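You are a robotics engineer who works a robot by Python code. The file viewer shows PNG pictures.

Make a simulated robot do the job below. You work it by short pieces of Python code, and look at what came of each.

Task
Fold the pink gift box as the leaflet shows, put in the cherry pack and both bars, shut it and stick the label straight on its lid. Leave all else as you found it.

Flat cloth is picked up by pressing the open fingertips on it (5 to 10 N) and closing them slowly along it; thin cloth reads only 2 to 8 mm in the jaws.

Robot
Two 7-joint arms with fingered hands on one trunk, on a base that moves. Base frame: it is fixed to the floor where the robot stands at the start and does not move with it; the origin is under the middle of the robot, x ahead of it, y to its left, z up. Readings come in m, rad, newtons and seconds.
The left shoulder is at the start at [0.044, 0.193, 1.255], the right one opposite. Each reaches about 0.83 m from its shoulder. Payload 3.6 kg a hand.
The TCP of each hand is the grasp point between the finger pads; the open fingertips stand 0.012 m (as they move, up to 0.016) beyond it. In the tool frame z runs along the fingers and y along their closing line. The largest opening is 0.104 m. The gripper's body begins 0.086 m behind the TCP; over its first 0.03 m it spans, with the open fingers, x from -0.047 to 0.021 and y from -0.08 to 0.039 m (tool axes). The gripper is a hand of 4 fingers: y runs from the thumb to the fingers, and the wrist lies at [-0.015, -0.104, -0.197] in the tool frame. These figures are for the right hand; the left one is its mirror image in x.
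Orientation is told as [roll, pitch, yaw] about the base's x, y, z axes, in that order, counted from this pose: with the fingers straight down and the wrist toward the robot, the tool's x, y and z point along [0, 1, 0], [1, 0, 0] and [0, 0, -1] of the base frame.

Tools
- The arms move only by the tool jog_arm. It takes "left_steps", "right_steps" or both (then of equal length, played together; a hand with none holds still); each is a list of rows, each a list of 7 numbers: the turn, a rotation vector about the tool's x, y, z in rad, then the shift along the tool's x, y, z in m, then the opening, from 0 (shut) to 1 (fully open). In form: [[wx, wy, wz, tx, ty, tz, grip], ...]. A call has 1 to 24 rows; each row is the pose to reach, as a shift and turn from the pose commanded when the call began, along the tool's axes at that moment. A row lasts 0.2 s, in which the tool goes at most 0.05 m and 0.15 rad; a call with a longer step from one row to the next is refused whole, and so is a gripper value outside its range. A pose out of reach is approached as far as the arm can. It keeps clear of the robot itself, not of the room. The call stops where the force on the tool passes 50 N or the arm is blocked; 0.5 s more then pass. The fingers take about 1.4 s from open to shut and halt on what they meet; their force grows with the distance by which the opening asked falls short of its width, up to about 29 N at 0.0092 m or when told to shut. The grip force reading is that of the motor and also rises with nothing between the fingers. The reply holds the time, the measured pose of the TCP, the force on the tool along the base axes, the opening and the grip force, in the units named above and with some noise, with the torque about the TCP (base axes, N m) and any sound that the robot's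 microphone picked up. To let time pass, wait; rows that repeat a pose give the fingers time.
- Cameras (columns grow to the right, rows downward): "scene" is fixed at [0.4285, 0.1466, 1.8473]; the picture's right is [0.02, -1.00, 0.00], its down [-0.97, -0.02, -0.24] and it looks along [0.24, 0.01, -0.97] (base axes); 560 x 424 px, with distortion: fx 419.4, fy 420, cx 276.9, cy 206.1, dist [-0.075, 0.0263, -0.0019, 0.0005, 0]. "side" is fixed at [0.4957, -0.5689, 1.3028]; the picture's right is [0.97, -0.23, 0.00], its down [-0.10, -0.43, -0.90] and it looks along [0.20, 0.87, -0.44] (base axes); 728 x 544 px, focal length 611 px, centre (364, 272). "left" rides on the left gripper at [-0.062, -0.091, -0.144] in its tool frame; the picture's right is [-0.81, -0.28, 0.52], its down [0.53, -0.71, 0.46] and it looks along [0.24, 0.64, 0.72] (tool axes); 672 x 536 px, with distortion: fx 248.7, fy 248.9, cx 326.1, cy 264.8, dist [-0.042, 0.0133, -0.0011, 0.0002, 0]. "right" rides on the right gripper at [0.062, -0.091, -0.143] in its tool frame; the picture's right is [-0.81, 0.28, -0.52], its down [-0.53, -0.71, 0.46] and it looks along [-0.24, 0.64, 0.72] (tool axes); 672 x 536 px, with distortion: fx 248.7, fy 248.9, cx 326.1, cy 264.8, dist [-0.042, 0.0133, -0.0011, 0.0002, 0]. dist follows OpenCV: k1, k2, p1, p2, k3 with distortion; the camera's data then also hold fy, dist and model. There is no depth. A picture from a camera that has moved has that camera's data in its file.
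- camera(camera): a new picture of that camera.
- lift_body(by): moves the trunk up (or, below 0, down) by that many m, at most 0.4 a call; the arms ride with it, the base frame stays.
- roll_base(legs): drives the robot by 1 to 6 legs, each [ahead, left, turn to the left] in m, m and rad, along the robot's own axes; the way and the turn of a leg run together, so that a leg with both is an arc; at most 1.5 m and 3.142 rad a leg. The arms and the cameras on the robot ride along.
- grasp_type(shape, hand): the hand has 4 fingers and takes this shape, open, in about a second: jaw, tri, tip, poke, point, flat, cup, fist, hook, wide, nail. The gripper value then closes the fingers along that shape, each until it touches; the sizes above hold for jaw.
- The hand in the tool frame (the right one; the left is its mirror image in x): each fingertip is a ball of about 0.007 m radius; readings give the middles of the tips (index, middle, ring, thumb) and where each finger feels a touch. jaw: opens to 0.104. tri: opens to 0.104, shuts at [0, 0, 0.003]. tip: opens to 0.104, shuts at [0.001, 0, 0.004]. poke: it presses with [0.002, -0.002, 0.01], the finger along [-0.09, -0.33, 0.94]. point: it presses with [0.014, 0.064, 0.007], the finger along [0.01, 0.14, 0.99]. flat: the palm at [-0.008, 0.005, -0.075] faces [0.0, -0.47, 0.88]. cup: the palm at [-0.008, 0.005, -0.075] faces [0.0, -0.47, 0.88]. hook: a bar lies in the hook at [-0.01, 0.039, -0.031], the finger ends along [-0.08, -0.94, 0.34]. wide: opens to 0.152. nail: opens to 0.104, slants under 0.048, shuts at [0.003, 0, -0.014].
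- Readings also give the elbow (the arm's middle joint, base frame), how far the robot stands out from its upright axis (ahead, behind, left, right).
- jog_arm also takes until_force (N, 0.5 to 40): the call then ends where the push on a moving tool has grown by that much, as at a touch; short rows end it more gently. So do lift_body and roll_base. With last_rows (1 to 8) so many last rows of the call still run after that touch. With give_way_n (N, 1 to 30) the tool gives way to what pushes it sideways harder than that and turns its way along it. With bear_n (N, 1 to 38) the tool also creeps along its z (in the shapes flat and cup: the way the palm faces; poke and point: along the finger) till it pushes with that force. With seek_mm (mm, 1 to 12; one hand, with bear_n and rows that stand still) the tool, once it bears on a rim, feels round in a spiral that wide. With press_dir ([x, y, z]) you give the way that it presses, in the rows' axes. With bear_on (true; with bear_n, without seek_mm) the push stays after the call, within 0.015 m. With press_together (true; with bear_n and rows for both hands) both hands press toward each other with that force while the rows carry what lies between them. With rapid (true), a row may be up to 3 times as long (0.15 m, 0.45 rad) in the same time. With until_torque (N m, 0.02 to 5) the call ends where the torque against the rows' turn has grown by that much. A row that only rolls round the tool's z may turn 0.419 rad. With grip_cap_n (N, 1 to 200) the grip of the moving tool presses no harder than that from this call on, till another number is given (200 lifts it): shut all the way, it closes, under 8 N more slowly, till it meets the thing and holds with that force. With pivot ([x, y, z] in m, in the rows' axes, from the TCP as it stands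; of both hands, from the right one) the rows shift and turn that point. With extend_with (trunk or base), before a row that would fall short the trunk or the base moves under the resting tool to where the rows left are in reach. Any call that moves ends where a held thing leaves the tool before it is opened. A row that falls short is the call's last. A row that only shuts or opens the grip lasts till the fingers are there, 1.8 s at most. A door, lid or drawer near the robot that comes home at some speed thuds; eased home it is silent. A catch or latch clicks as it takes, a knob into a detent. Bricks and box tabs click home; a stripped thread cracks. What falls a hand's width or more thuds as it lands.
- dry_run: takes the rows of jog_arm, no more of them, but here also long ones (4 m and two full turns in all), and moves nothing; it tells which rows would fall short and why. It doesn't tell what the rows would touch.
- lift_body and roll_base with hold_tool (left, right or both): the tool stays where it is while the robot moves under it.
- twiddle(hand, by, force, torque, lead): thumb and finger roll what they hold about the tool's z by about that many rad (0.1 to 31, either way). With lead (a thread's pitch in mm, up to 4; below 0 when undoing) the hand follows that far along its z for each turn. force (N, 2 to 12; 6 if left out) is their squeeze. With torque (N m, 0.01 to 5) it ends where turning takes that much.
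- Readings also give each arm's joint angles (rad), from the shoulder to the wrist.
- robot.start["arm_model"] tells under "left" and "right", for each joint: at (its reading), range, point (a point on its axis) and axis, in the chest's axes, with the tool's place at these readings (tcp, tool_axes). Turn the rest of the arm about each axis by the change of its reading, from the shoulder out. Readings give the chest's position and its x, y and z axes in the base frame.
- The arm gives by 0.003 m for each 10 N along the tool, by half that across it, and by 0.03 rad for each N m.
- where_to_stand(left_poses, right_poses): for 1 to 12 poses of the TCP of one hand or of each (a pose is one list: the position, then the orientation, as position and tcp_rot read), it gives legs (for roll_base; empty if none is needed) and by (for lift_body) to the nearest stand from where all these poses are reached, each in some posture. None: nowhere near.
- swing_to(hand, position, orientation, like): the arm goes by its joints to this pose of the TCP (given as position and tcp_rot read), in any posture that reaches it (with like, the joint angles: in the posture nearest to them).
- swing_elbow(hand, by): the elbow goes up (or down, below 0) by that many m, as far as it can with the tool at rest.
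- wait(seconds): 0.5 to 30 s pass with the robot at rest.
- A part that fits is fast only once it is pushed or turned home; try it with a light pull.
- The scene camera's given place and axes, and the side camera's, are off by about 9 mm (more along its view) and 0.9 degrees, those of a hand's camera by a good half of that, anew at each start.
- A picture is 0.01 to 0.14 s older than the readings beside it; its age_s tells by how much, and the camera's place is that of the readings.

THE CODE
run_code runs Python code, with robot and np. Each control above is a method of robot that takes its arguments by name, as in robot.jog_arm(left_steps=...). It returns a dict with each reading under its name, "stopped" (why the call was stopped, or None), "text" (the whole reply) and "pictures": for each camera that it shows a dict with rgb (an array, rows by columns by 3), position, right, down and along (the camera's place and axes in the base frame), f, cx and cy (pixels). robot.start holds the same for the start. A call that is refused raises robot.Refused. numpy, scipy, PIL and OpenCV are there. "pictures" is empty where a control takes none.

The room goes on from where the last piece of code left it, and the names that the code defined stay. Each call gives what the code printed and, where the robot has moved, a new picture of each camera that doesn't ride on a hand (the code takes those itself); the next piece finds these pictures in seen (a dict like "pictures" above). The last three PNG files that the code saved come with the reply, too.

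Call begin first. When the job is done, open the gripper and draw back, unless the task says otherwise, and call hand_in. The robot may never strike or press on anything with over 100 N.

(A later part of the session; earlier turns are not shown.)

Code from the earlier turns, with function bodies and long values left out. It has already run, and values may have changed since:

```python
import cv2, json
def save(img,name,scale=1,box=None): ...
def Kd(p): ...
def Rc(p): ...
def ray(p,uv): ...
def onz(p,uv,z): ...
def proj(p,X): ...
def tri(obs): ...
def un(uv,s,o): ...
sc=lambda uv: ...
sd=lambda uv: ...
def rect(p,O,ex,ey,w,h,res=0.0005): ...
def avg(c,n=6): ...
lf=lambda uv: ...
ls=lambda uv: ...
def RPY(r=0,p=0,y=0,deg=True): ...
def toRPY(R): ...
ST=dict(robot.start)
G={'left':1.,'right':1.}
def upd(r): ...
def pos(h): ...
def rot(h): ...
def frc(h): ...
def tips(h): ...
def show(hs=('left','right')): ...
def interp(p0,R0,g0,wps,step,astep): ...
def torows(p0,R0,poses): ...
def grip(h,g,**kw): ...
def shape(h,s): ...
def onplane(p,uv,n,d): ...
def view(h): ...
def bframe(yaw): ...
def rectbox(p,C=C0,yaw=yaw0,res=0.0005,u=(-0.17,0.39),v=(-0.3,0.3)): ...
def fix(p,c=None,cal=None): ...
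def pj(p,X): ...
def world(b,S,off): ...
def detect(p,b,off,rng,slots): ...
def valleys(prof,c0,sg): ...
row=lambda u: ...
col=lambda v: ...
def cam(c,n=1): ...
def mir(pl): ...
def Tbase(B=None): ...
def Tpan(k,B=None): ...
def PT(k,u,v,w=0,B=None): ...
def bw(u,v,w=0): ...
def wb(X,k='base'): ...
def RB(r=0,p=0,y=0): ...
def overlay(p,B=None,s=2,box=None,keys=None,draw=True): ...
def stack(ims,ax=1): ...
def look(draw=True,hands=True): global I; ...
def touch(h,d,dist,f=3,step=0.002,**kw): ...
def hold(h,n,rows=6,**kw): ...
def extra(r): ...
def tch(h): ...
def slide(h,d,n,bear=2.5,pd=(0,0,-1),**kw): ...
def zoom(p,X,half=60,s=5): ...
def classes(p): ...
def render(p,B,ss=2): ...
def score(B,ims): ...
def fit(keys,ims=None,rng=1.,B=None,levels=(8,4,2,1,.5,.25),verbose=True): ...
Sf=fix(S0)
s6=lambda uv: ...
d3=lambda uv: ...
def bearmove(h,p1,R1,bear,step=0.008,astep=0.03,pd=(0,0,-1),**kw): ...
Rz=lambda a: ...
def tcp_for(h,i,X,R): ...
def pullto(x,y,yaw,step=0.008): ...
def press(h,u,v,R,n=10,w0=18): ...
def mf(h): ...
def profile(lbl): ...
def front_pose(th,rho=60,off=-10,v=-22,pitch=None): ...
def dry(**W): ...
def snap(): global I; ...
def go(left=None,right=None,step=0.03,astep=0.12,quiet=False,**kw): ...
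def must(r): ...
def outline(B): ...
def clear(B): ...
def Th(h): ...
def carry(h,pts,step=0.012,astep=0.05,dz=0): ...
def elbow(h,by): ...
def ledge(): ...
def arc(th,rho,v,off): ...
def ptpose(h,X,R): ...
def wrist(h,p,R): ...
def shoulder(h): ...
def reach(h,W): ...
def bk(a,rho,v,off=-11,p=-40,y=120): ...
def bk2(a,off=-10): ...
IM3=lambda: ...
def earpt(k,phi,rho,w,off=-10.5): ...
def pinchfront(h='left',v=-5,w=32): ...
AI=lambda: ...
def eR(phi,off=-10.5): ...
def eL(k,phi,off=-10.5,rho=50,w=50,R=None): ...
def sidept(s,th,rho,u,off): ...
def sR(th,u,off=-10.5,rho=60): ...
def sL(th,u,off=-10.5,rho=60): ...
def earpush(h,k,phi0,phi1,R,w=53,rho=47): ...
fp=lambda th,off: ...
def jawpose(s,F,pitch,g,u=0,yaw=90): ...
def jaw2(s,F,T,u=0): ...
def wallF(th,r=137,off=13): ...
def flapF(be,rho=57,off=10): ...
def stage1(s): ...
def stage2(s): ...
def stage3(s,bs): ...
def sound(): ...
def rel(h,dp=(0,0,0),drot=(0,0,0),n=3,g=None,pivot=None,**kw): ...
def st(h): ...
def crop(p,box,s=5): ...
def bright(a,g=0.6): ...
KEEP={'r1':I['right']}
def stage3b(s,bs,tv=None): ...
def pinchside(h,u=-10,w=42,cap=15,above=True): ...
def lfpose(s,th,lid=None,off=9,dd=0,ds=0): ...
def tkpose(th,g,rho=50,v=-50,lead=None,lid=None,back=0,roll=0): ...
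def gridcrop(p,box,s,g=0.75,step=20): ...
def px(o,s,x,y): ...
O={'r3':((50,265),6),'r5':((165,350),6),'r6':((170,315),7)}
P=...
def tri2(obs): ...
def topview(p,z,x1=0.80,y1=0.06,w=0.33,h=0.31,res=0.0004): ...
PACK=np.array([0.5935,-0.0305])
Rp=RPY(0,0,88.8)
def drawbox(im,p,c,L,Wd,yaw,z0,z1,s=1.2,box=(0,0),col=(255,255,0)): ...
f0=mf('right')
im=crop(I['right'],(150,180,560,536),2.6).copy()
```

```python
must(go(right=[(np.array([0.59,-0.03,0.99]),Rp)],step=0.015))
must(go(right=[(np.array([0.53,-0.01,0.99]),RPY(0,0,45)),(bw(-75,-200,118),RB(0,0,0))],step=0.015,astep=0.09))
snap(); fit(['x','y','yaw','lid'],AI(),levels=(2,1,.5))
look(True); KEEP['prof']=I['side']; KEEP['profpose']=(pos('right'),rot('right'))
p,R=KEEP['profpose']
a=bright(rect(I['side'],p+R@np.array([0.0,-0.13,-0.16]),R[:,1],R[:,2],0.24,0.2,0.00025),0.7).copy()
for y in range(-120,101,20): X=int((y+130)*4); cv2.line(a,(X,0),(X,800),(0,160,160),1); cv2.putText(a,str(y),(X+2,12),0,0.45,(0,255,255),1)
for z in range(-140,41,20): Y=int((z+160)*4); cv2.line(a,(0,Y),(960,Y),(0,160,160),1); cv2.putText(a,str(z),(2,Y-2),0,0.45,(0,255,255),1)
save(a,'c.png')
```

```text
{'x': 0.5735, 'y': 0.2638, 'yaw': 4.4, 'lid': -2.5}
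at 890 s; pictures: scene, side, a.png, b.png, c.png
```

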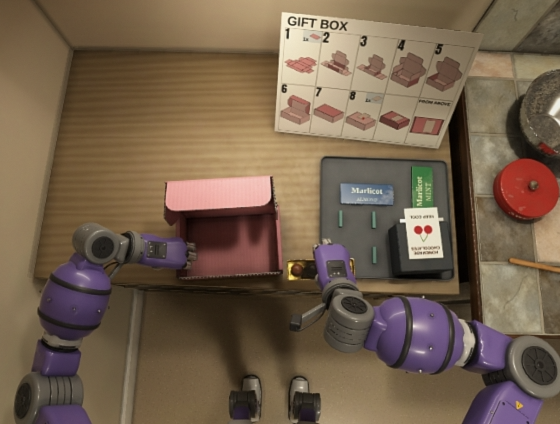

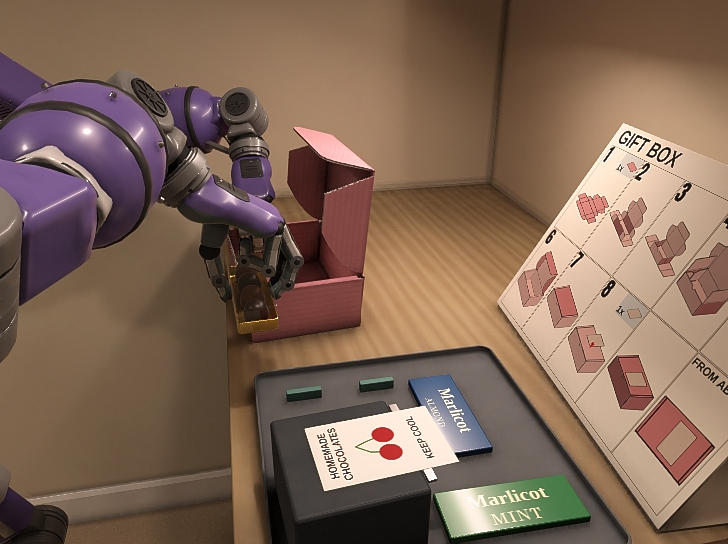

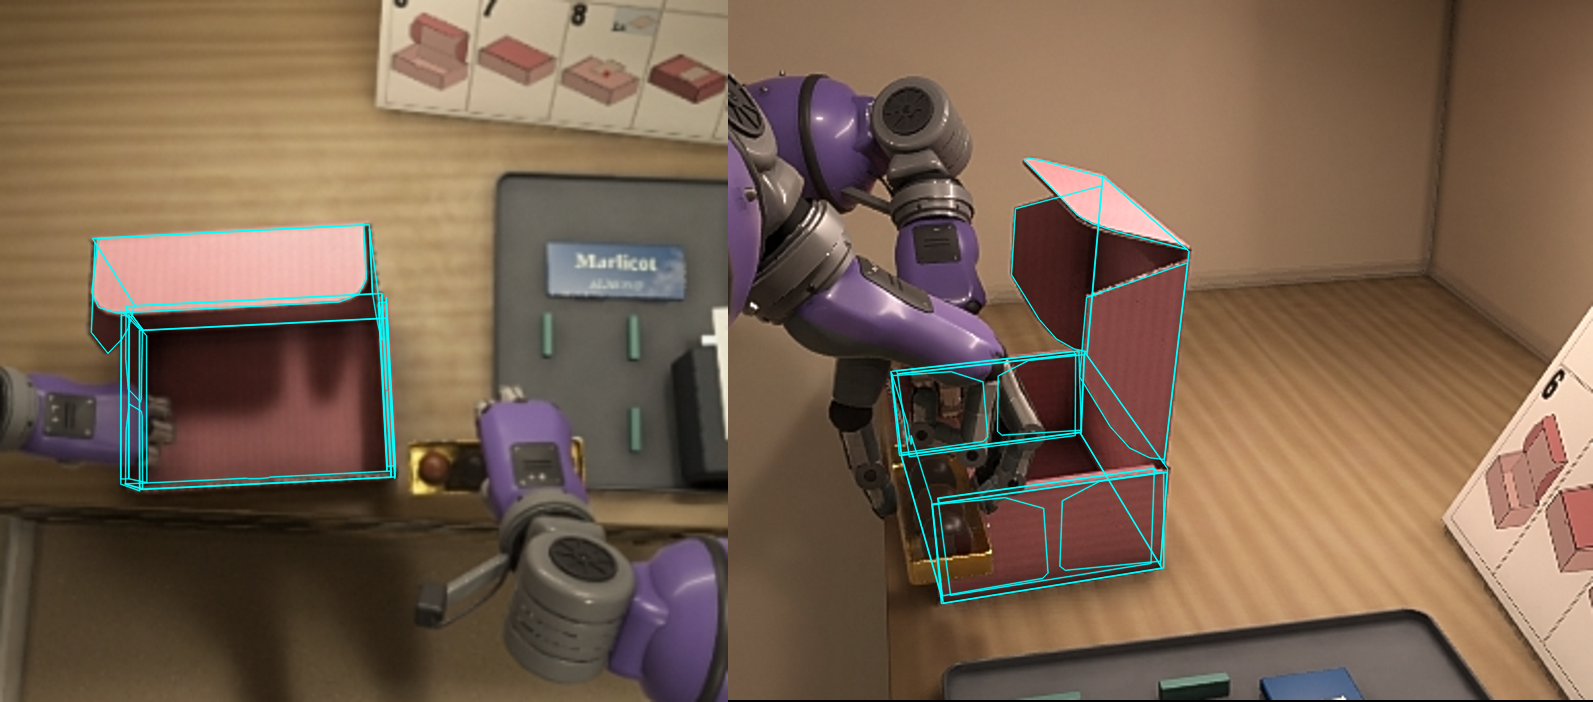

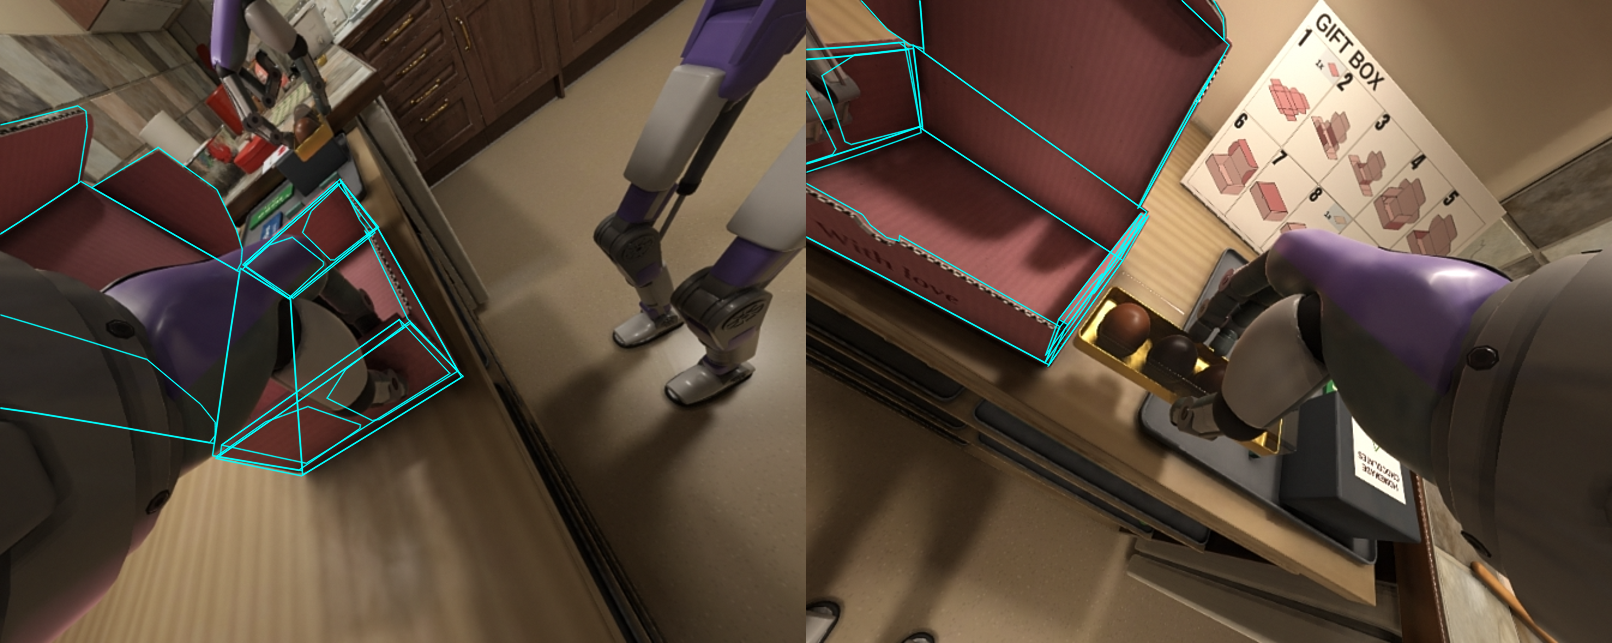

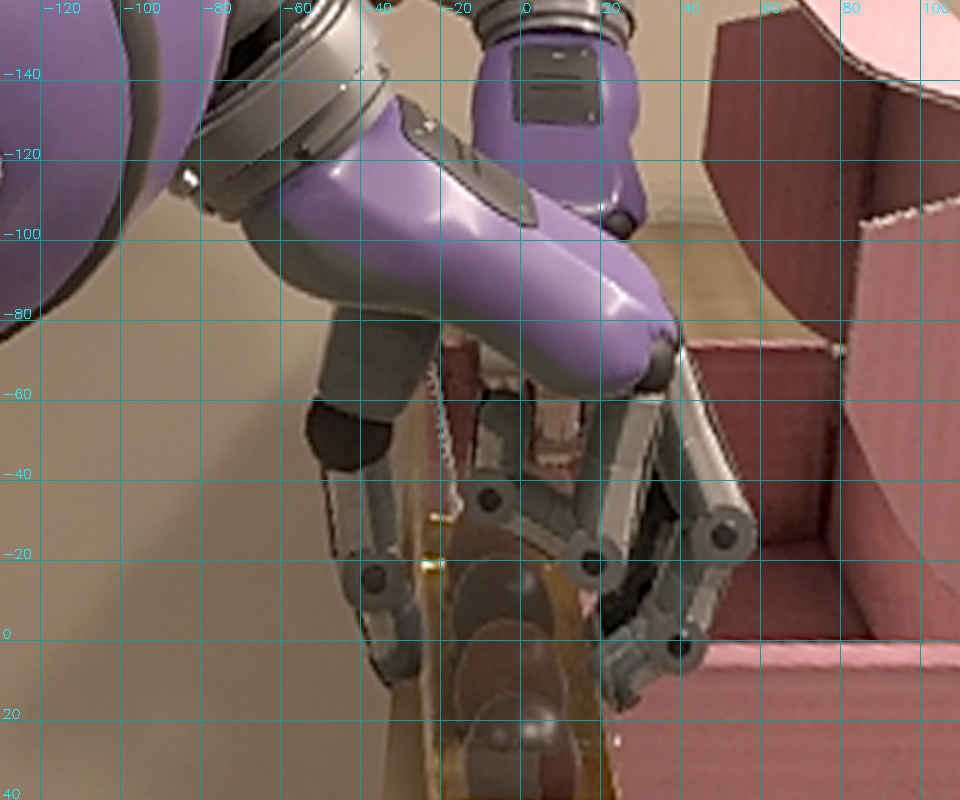

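```python
Rb=RB(0,0,0)
must(go(right=[(bw(-70,-60,112),Rb),(bw(-45,-12,108),Rb),(bw(-15,-12,103),Rb)],step=0.015,until_force=4))
must(go(right=[(bw(-2,-10,85),Rb),(bw(0,-6,26),Rb)],step=0.008,until_force=3))
r=touch('right',[0,0,-1],0.016,2,0.001,quiet=True); print(r['stopped'] is not None,wb(pos('right')).round(1),mf('right'),tch('right'))
look(True)
```

```text
True [-0.6 -7.2 16.5] [ 0.46 -0.09  0.53] ['right_touch: [[0.0086, 0.0201, 0.004], [-0.0089, 0.019, 0.0036], -, [-0.0002, -0.0234, 0.0021]]']
at 907 s; pictures: scene, side, a.png, b.png
```

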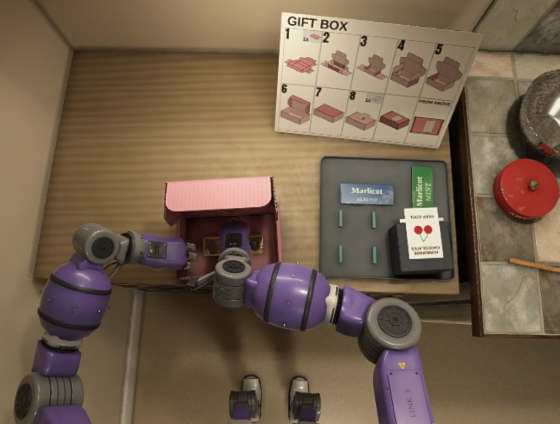

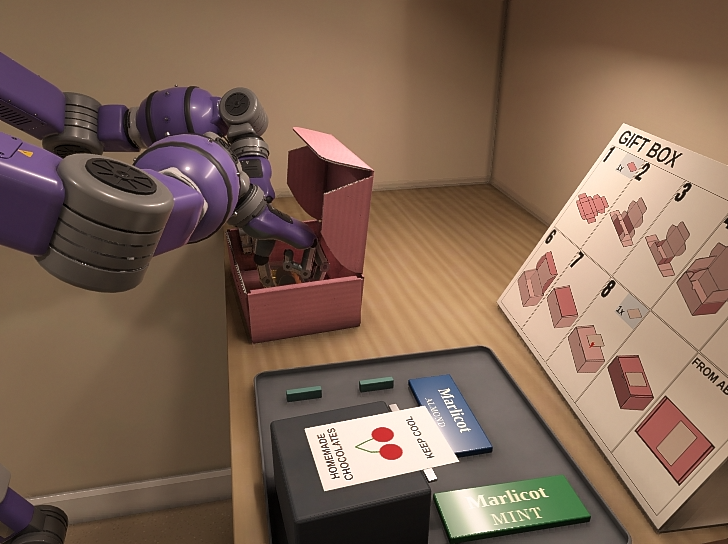

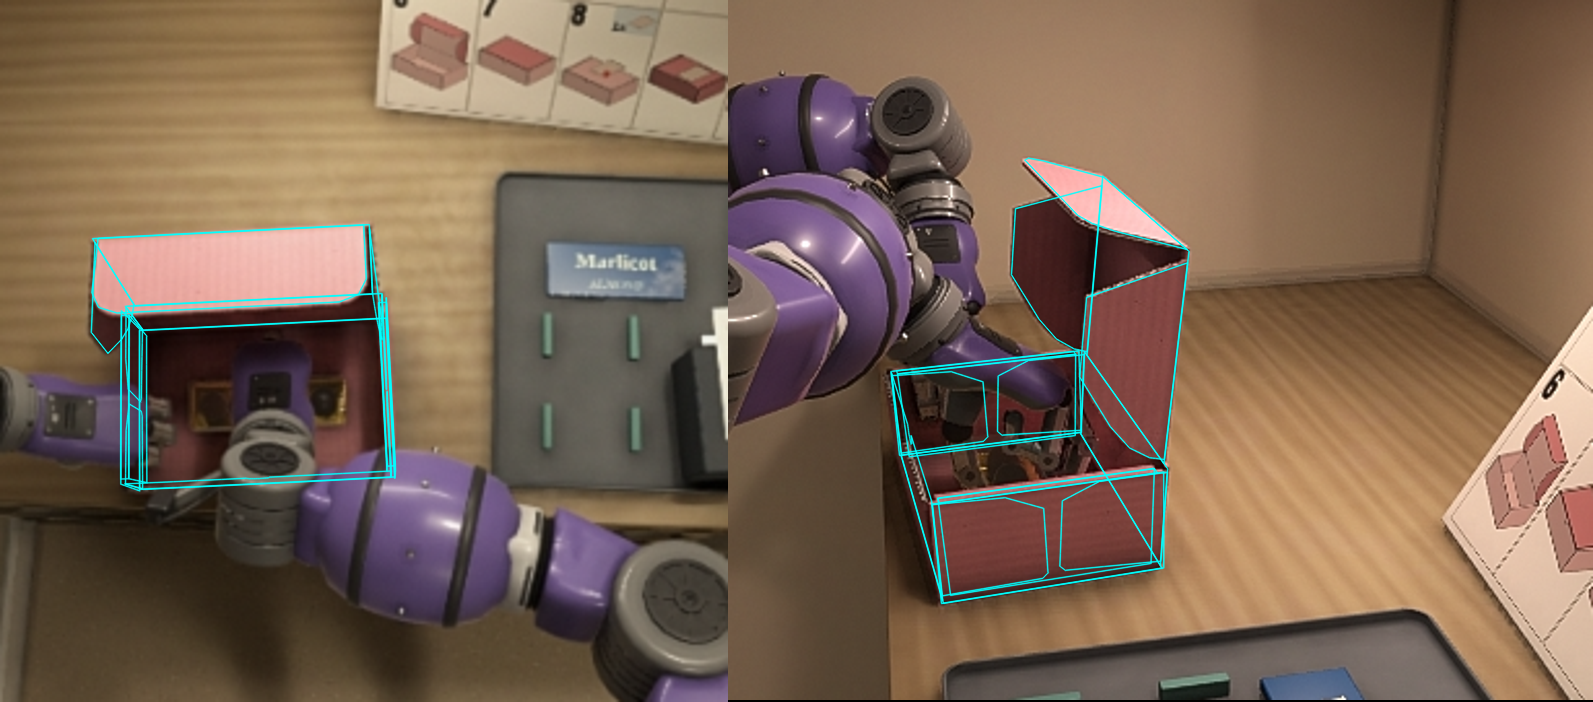

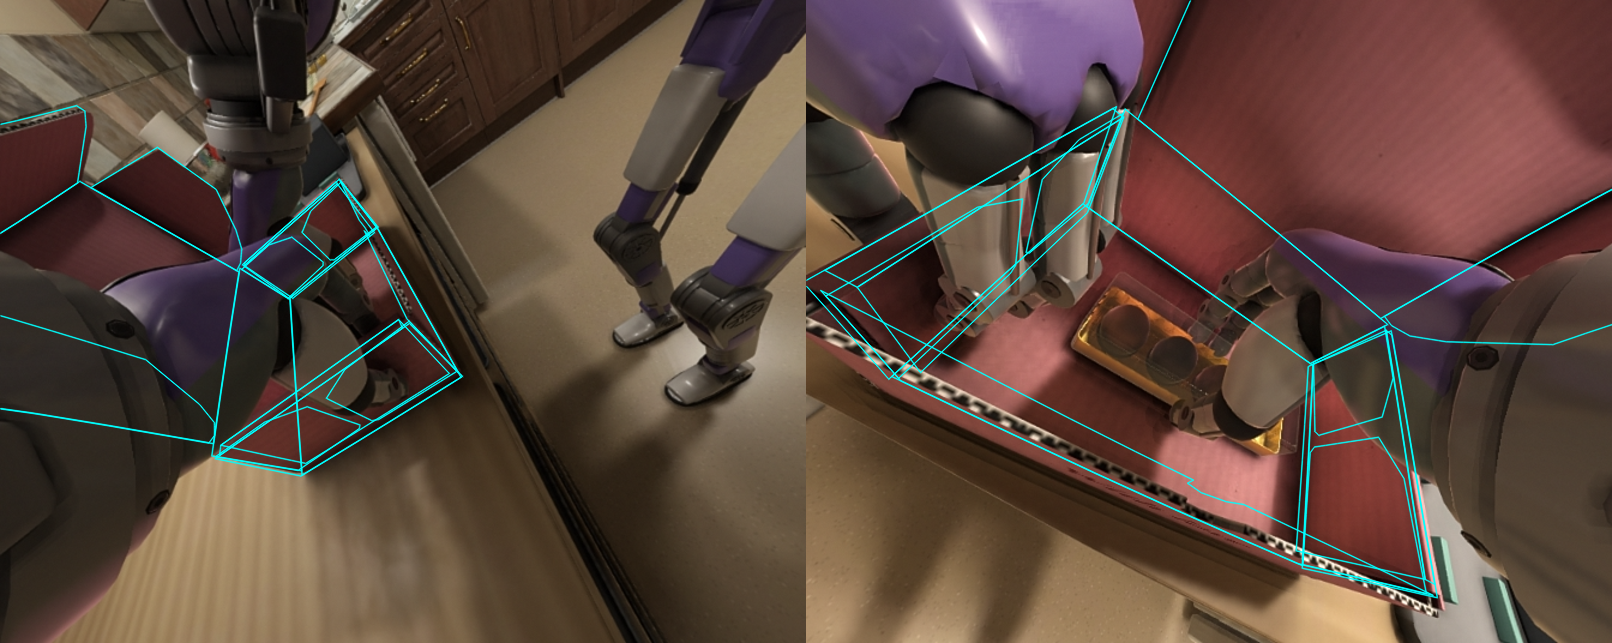

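```python
PACKB=wb(pos('right'))
grip('right',0.52); print(tch('right'))
must(go(right=[(bw(-1,-7,60),Rb),(bw(-12,-12,100),Rb),(bw(-45,-15,108),Rb)],step=0.012,until_force=4))
I['right']=cam('right'); KEEP['in1']=I['right']
must(go(right=[(bw(-75,-70,112),Rb),(bw(-75,-200,118),Rb)],step=0.02))
snap(); KEEP['in1s']=I['scene']
must(go(right=[(np.array([0.62,-0.045,0.99]),RPY(0,0,-0.7))],step=0.025))
shape('right','jaw'); grip('right',0.62)
BLUE=np.array([0.7042,-0.0628]); Rq=RPY(0,0,-0.7)
must(go(right=[(np.array([0.7042,-0.058,0.97]),Rq),(np.array([0.7042,-0.058,0.905]),Rq)],step=0.02))
print(np.round(ST['right_fingertips'],4),tips('right').round(4))
I['right']=cam('right'); im=crop(I['right'],(150,180,560,536),2.2).copy(); a=drawbox(im,I['right'],BLUE,0.051,0.130,-0.7,0.864,0.873,2.2,(150,180))
save(stack([a,overlay(KEEP['in1s'],s=6,box=(160,170,295,295))]),'a.png')
```

```text
[]
[[ 0.0061  0.0382  0.0028]
 [-0.011   0.0392  0.0041]
 [-0.0267  0.0397 -0.0001]
 [-0.0006 -0.0405  0.0028]] [[ 0.7422 -0.0529  0.9007]
 [ 0.7429 -0.07    0.8994]
 [ 0.7432 -0.0857  0.9036]
 [ 0.6634 -0.0584  0.9007]]
at 923 s; pictures: scene, side, a.png
```

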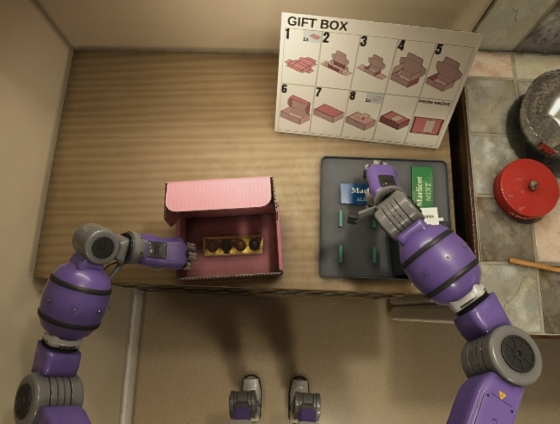

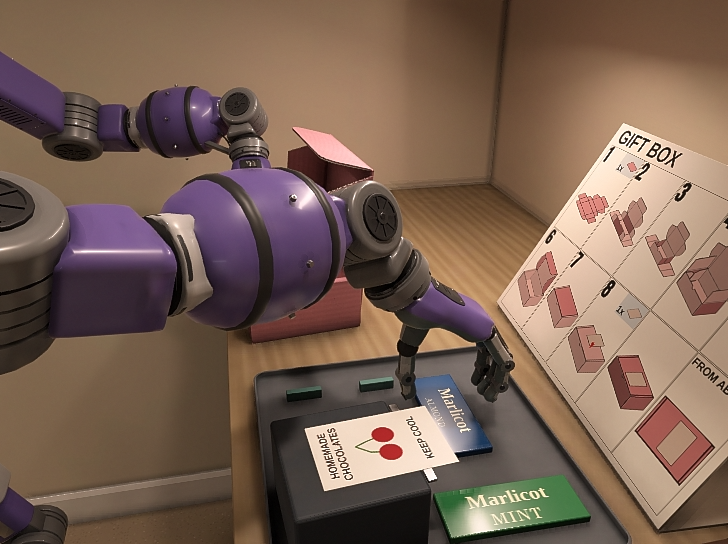

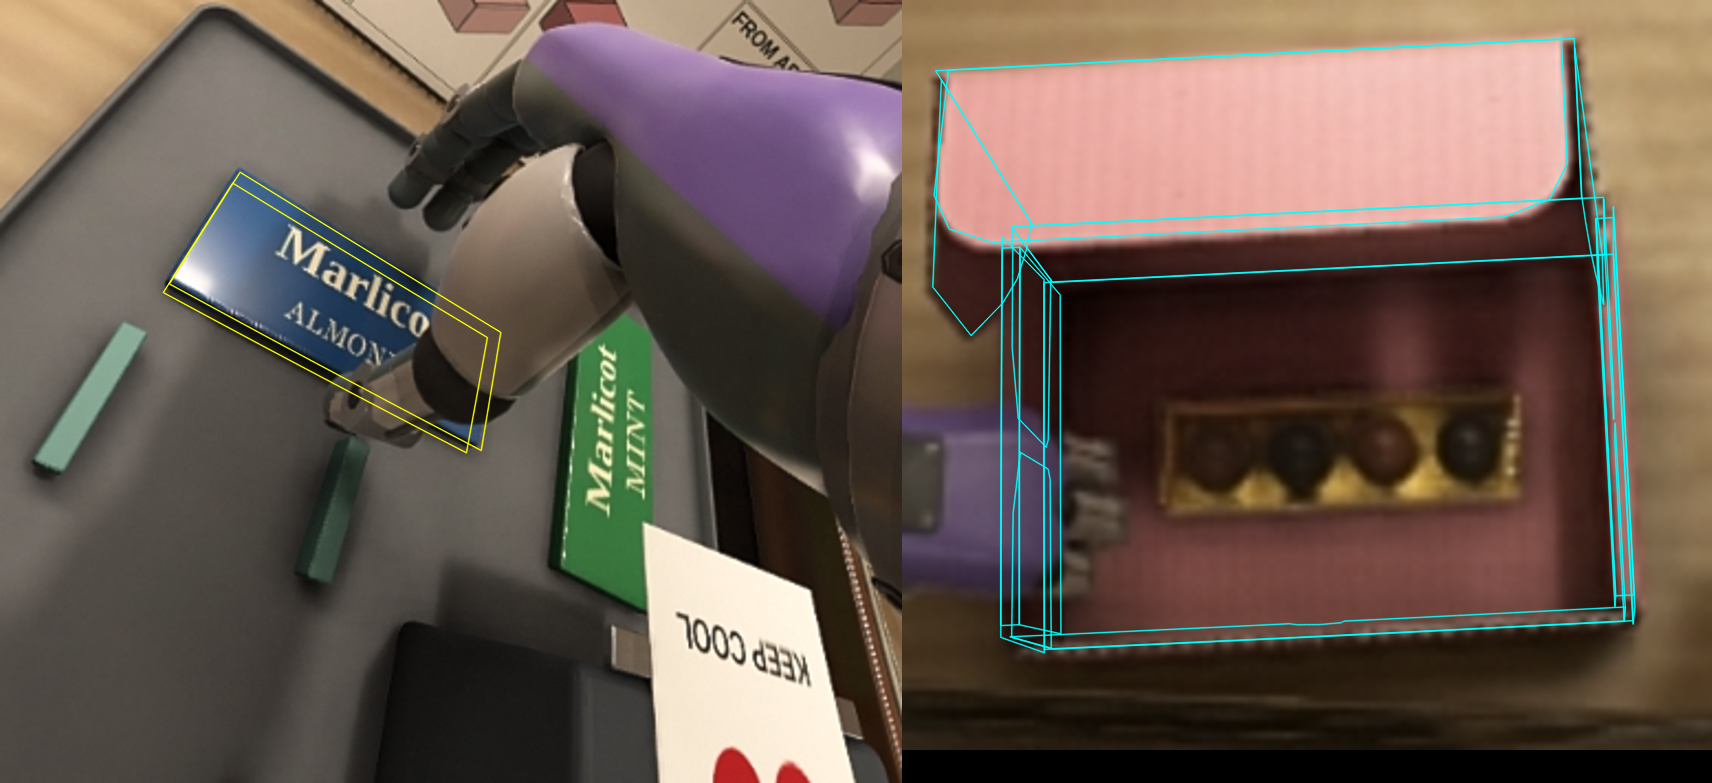

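```python
shape('right','tri'); grip('right',0.6)
must(go(right=[(np.array([0.7055,-0.059,0.884]),Rq)],step=0.008,until_force=3))
r=touch('right',[0,0,-1],0.014,2,0.001,quiet=True); print(r['stopped'] is not None,pos('right'),mf('right'),tch('right'))
rel('right',[0,0,0.0007],n=1)
grip('right',0,grip_cap_n=12); print(ST['right_grip_width'],ST['right_grip_force'],tch('right'),frc('right')); zb=pos('right')[2]; pb=pos('right')
must(go(right=[(pos('right')+[0,0,0.025],None)],step=0.005)); print(mf('right'),ST['right_grip_width'],tch('right'))
I['right']=cam('right'); im=crop(I['right'],(150,180,560,536),2.2).copy(); save(drawbox(im,I['right'],BLUE,0.051,0.130,-0.7,0.889,0.898,2.2,(150,180)),'a.png')
```

```text
True [ 0.7065 -0.0583  0.8757] [ 0.25 -0.52  2.06] ['right_touch: [-, [-0.0121, 0.0378, 0.0115], -, -]']
0.0455 11.9 ['right_touch: [[0.0089, 0.0248, 0.0057], [-0.0095, 0.0253, 0.005], -, [0.0001, -0.0273, 0.0049]]'] [-0.3  0.2  1.3]
[ 0.3   0.52 -0.37] 0.0385 ['right_touch: [[0.0082, 0.0211, 0.0042], [-0.0092, 0.0212, 0.0039], -, [-0.0055, -0.0299, 0.0113]]']
at 934 s; pictures: scene, side, a.png
```

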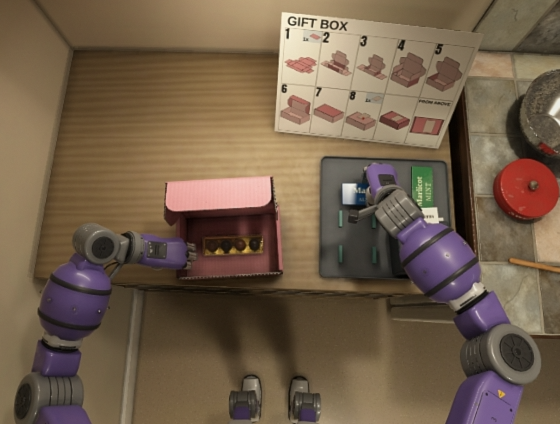

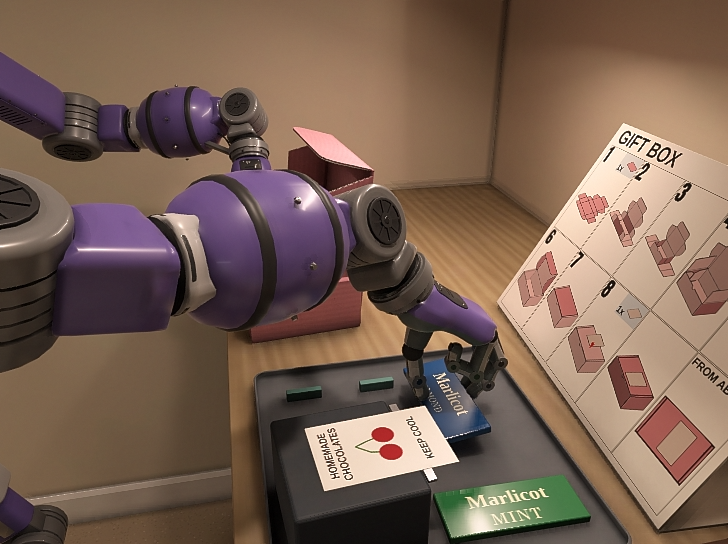

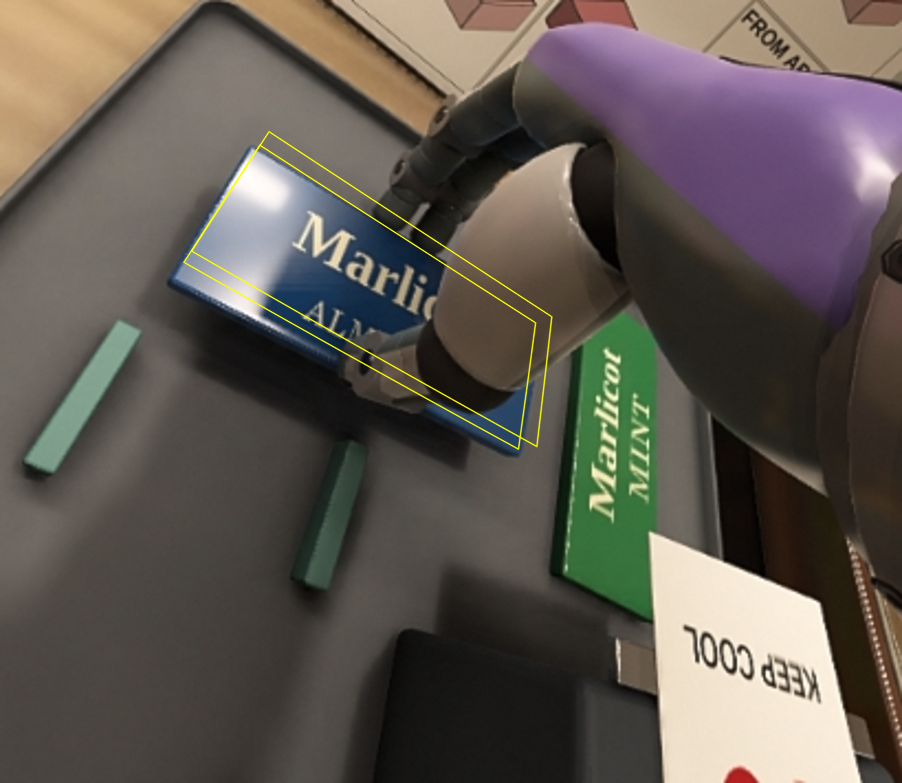

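```python
r=go(right=[(pb+[0,0,0.003],Rq)],step=0.004,until_force=3,quiet=True); print(r['stopped'],pos('right'),ST['right_grip_width'],tch('right'),extra(r))
grip('right',0.6); print(tch('right'))
must(go(right=[(np.array([0.7055,-0.059,0.91]),Rq)],step=0.01))
I['right']=cam('right'); im=crop(I['right'],(150,180,560,536),2.2).copy(); a=drawbox(im,I['right'],BLUE,0.051,0.130,-0.7,0.864,0.872,2.2,(150,180))
shape('right','nail'); print('nail open',np.round(ST['right_fingertips'],4).tolist(),ST['right_grip_width'])
for g_ in (0.6,0.52,0.46,0.42): grip('right',g_); print(g_,np.round(ST['right_fingertips'],4).tolist(),ST['right_grip_width'])
I['side']=cam('side'); save(stack([a,bright(crop(I['side'],(380,310,530,460),5.2))]),'a.png')
```

```text
None [ 0.7055 -0.0587  0.8828] 0.0385 ['right_touch: [[0.0092, 0.0214, 0.0043], [-0.0083, 0.0211, 0.0039], -, [-0.0034, -0.0299, 0.0119]]'] []
[]
nail open [[0.0005, 0.0583, 0.0018], [-0.0092, -0.0029, -0.0453], [-0.0251, -0.0066, -0.0549], [-0.0003, -0.0594, 0.002]] 0.0894
0.6 [[-0.0007, 0.0381, -0.0029], [-0.009, -0.0028, -0.0468], [-0.0251, -0.0066, -0.0549], [-0.001, -0.0392, -0.0036]] 0.062
0.52 [[-0.0003, 0.0321, -0.009], [-0.0091, -0.0034, -0.0479], [-0.0254, -0.007, -0.0557], [-0.0001, -0.033, -0.0088]] 0.055
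0.46 [[0.0003, 0.031, -0.014], [-0.0088, -0.0038, -0.0462], [-0.0253, -0.0076, -0.0549], [0.0012, -0.0309, -0.0137]] 0.0477
0.42 [[0.0014, 0.0269, -0.0141], [-0.0095, -0.0042, -0.0481], [-0.0253, -0.0066, -0.0562], [0.0017, -0.0284, -0.0148]] 0.0419
at 944 s; pictures: scene, side, a.png
```

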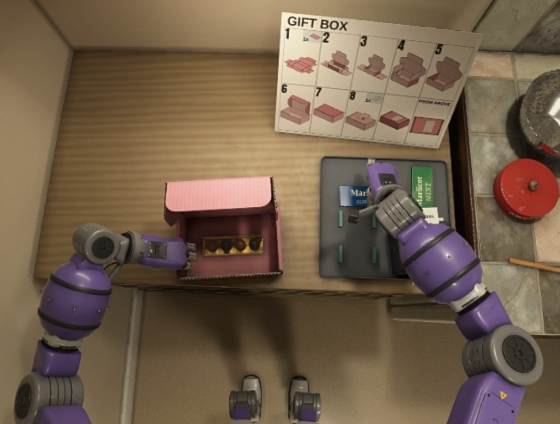

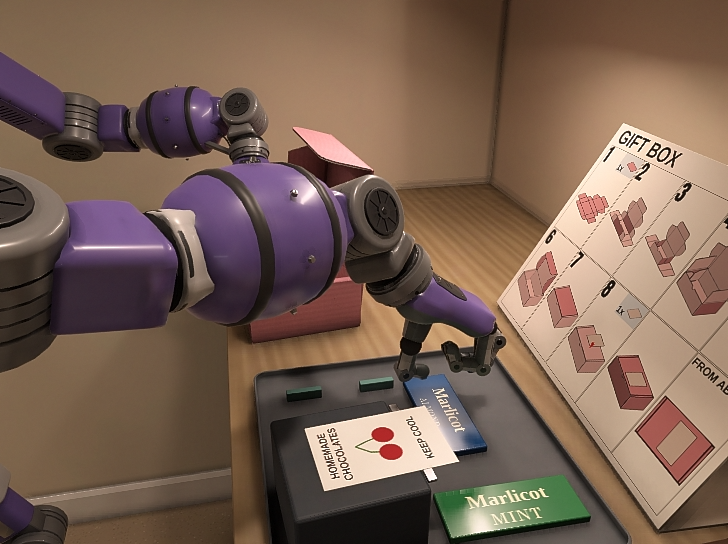

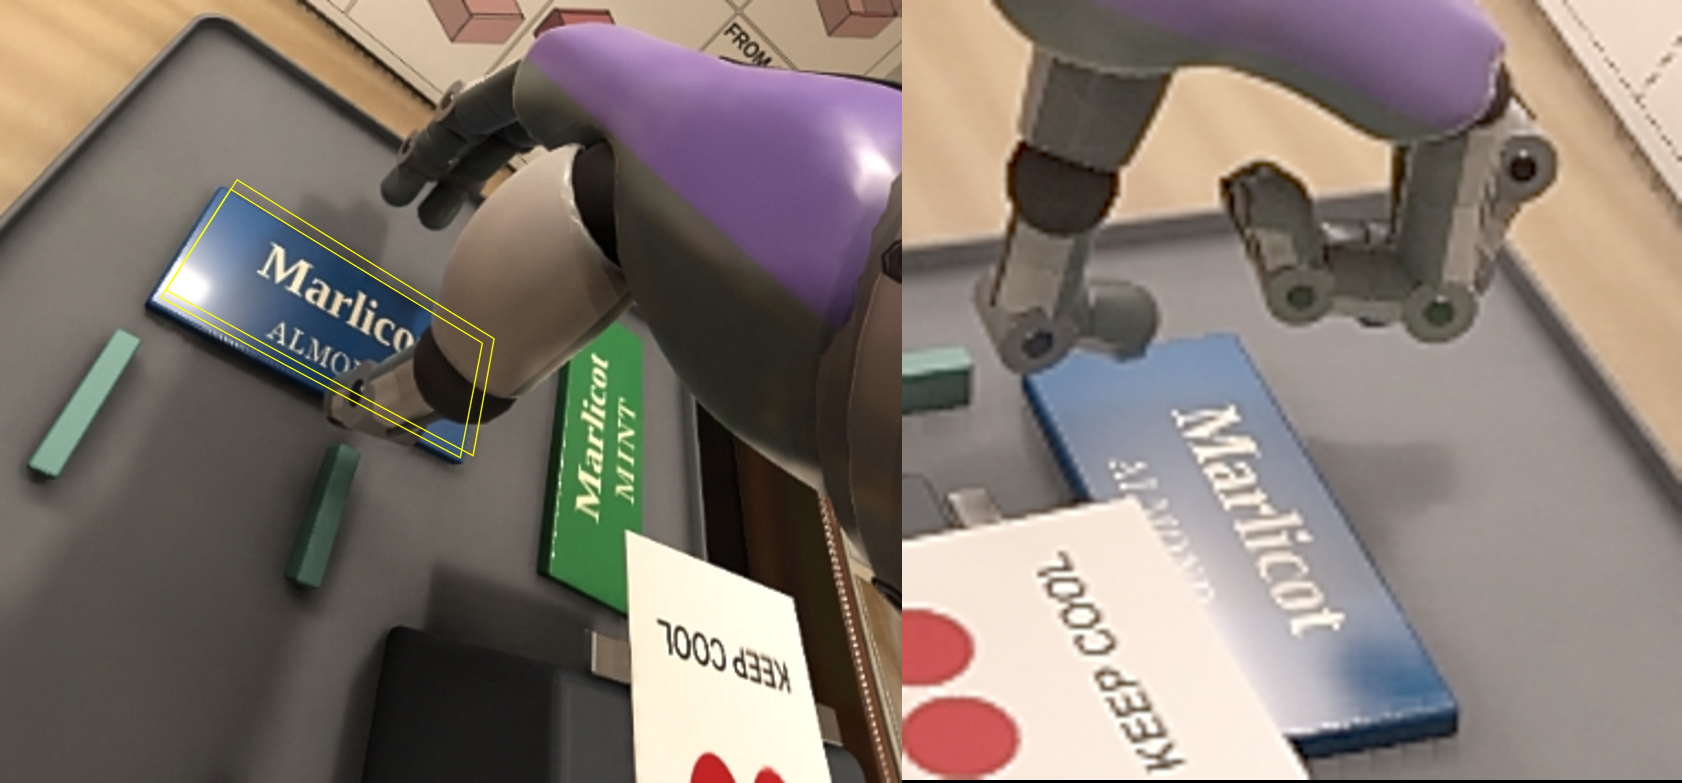

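```python
grip('right',0.58)
I['right']=cam('right'); snap()
save(stack([topview(I['right'],0.872,x1=0.80,y1=0.03,w=0.28,h=0.17,res=0.0003),topview(I['side'],0.872,x1=0.80,y1=0.03,w=0.28,h=0.17,res=0.0003)]),'a.png')
print(pos('right'),np.round(ST['right_fingertips'],4).tolist())
```

```text
[ 0.7049 -0.0579  0.909 ] [[-0.0003, 0.0369, -0.0048], [-0.0087, -0.0036, -0.0465], [-0.0248, -0.007, -0.0551], [-0.0006, -0.0386, -0.0063]]
at 945 s; pictures: scene, side, a.png
```

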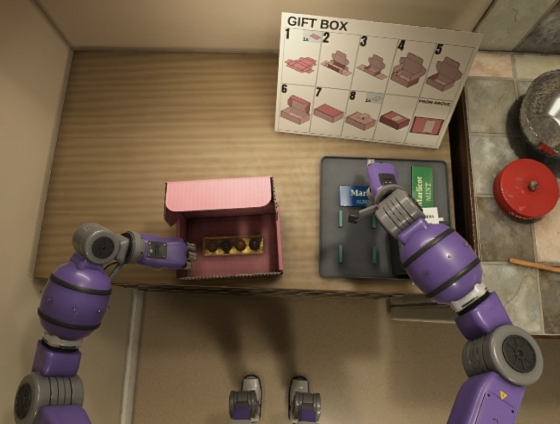

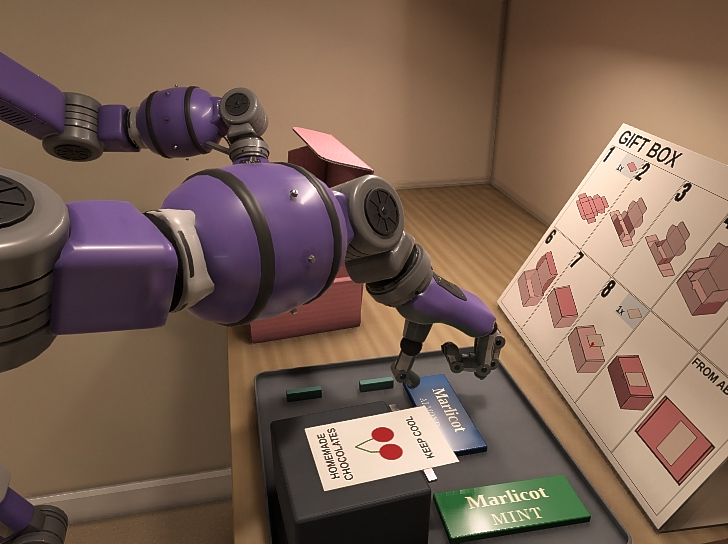

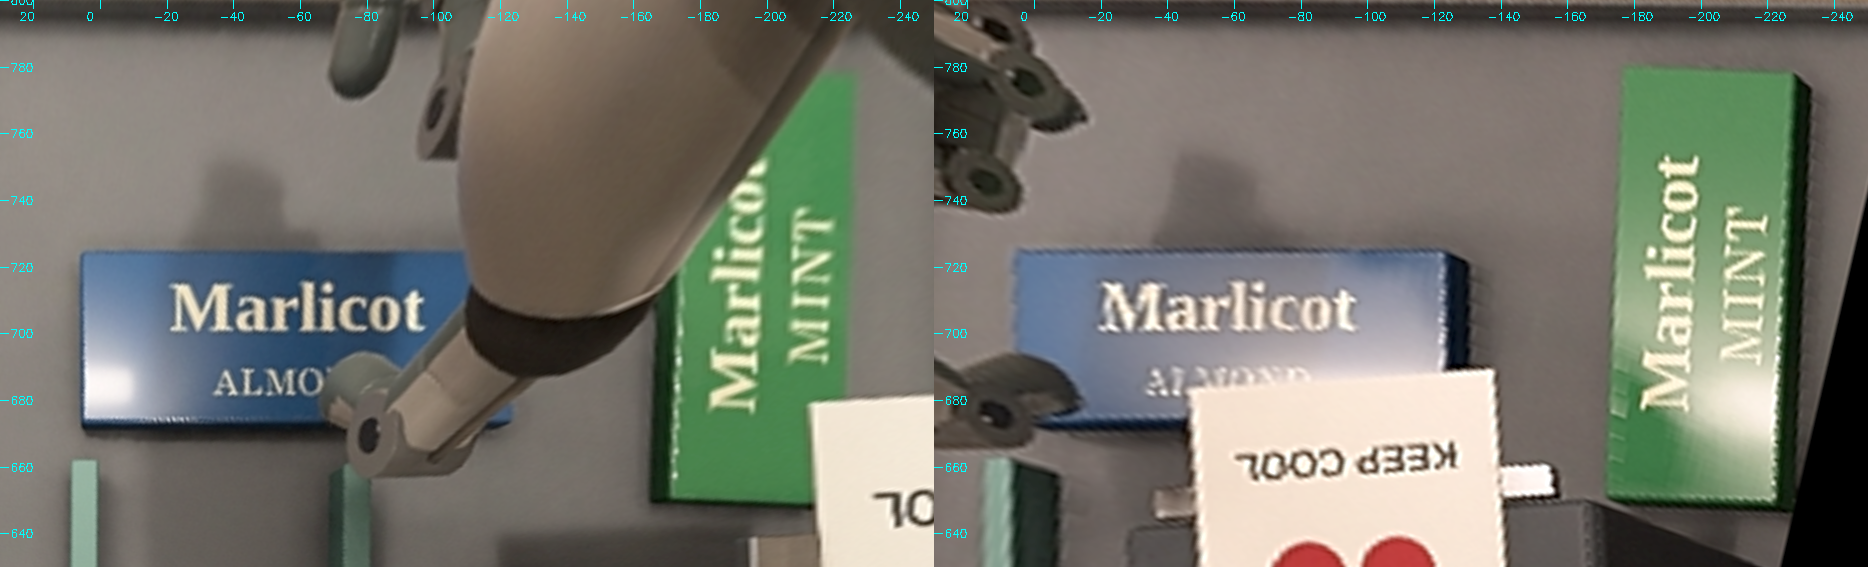

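```python
Rq=RPY(0,0,0)
def nailgrab(c,R,z0=0.876,cap=10):
    must(go(right=[(np.array([c[0],c[1],0.895]),R),(np.array([c[0],c[1],z0]),R)],step=0.006,until_force=3))
    r=touch('right',[0,0,-1],0.02,2,0.001,quiet=True); print(r['stopped'] is not None,pos('right'),mf('right'),tch('right'))
    if pos('right')[2]>0.872: print('too high'); return False
    r=upd(robot.jog_arm(right_steps=[[0,0,0,0,0,0,G['right']]]*3,bear_n=3)); print(pos('right'),frc('right'),tch('right'))
    for g_ in (0.5,0.0):
        r=upd(robot.jog_arm(right_steps=[[0,0,0,0,0,0,g_]]*6,bear_n=3,grip_cap_n=cap)); G['right']=g_; print(pos('right'),frc('right'),ST['right_grip_width'],ST['right_grip_force'],tch('right'),extra(r))
    return True
ok=nailgrab((0.6998,-0.0582),Rq); pb=pos('right')
if ok:
    go(right=[(pos('right')+[0,0,0.016],None)],step=0.004); print(mf('right'),ST['right_grip_width'],tch('right'))
I['right']=cam('right'); I['side']=cam('side'); save(stack([bright(crop(I['right'],(150,220,460,500),2.8)),bright(crop(I['side'],(380,320,530,470),5.2))]),'a.png')
```

```text
True [ 0.7002 -0.0563  0.8684] [-0.24  0.13  0.75] ['right_touch: [-, -, -, [-0.0041, -0.0363, 0.0039]]']
[ 0.7002 -0.0566  0.8688] [-0.5  0.1  2.8] ['right_touch: [-, -, -, [-0.0028, -0.0375, 0.0042]]']
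[ 0.6998 -0.0582  0.863 ] [-1.  -0.1  1.5] 0.0527 3.9 ['right_touch: [[0.0007, 0.0259, -0.0077], -, -, [-0.0004, -0.0255, -0.0097]]'] []
[ 0.7016 -0.0579  0.8629] [0.  0.2 3.9] 0.0523 9.4 ['right_touch: [[0.0008, 0.0261, -0.0091], -, -, [0.0003, -0.0255, -0.0103]]'] []
[-0.24  0.15 -0.82] 0.0523 ['right_touch: [[-0.0045, 0.0268, -0.0043], -, -, [0.0003, -0.0241, -0.0103]]']
at 957 s; pictures: scene, side, a.png
```

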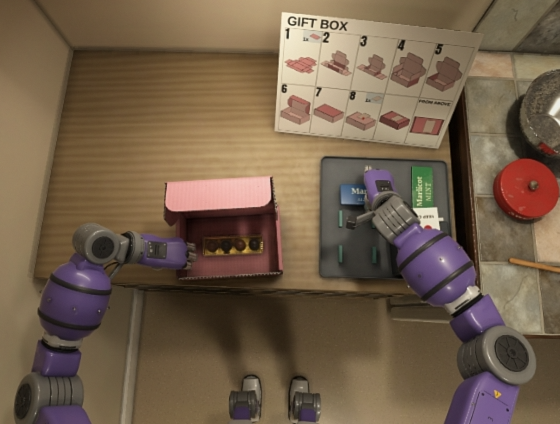

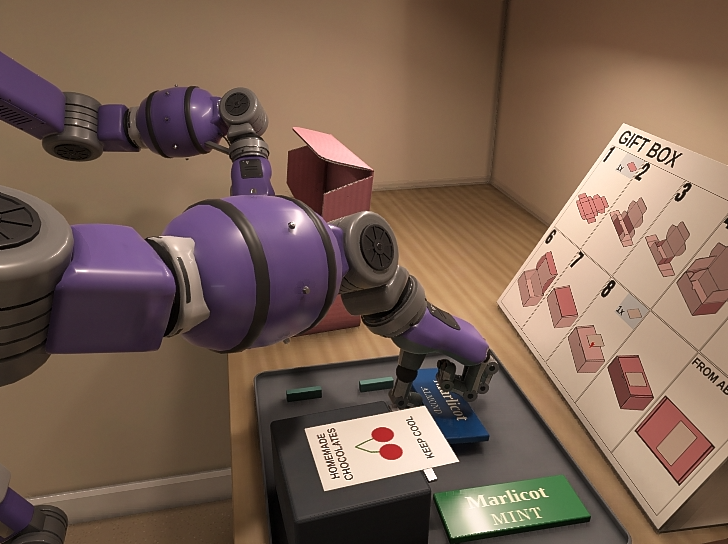

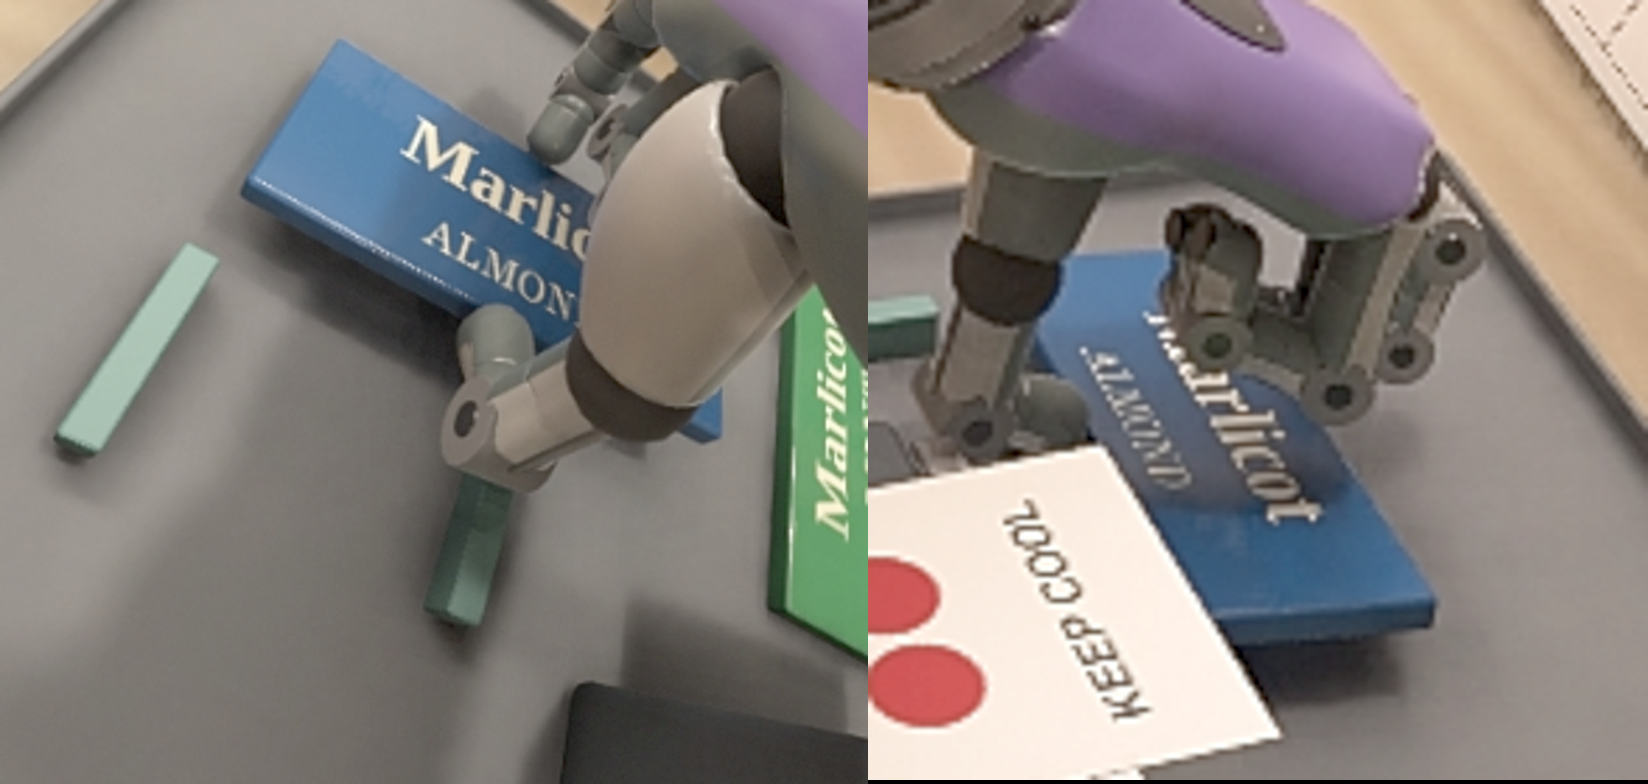

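```python
A0=I['right']; p_=pos('right')
upd(robot.wait(seconds=3)); print(ST['right_grip_width'],tch('right'))
go(right=[(p_+[0.02,0,0.005],None),(p_+[0.02,0.02,0.005],None),(p_+[0,0,0.0],None)],step=0.02); print(ST['right_grip_width'],tch('right'))
upd(robot.wait(seconds=3)); print(ST['right_grip_width'],tch('right'))
I['right']=cam('right'); I['side']=cam('side'); z_=pos('right')[2]+0.001
a=drawbox(bright(crop(A0,(150,220,460,500),2.8)).copy(),A0,pos('right')[:2]+[0,-0.001],0.051,0.130,0,z_,z_+0.008,2.8,(150,220))
b=drawbox(bright(crop(I['right'],(150,220,460,500),2.8)).copy(),I['right'],pos('right')[:2]+[0,-0.001],0.051,0.130,0,z_,z_+0.008,2.8,(150,220))
save(stack([a,b]),'a.png')
save(drawbox(bright(crop(I['side'],(380,320,530,470),5.2)).copy(),I['side'],pos('right')[:2]+[0,-0.001],0.051,0.130,0,z_,z_+0.008,5.2,(380,320)),'b.png')
```

```text
0.0525 ['right_touch: [[-0.0032, 0.0273, -0.0044], -, -, [0.0011, -0.0254, -0.01]]']
0.0525 ['right_touch: [[-0.0033, 0.0263, -0.0035], -, -, [0.0013, -0.0256, -0.0099]]']
0.0525 ['right_touch: [[-0.0035, 0.0266, -0.004], -, -, [0.0004, -0.0243, -0.0096]]']
at 965 s; pictures: scene, side, a.png, b.png
```

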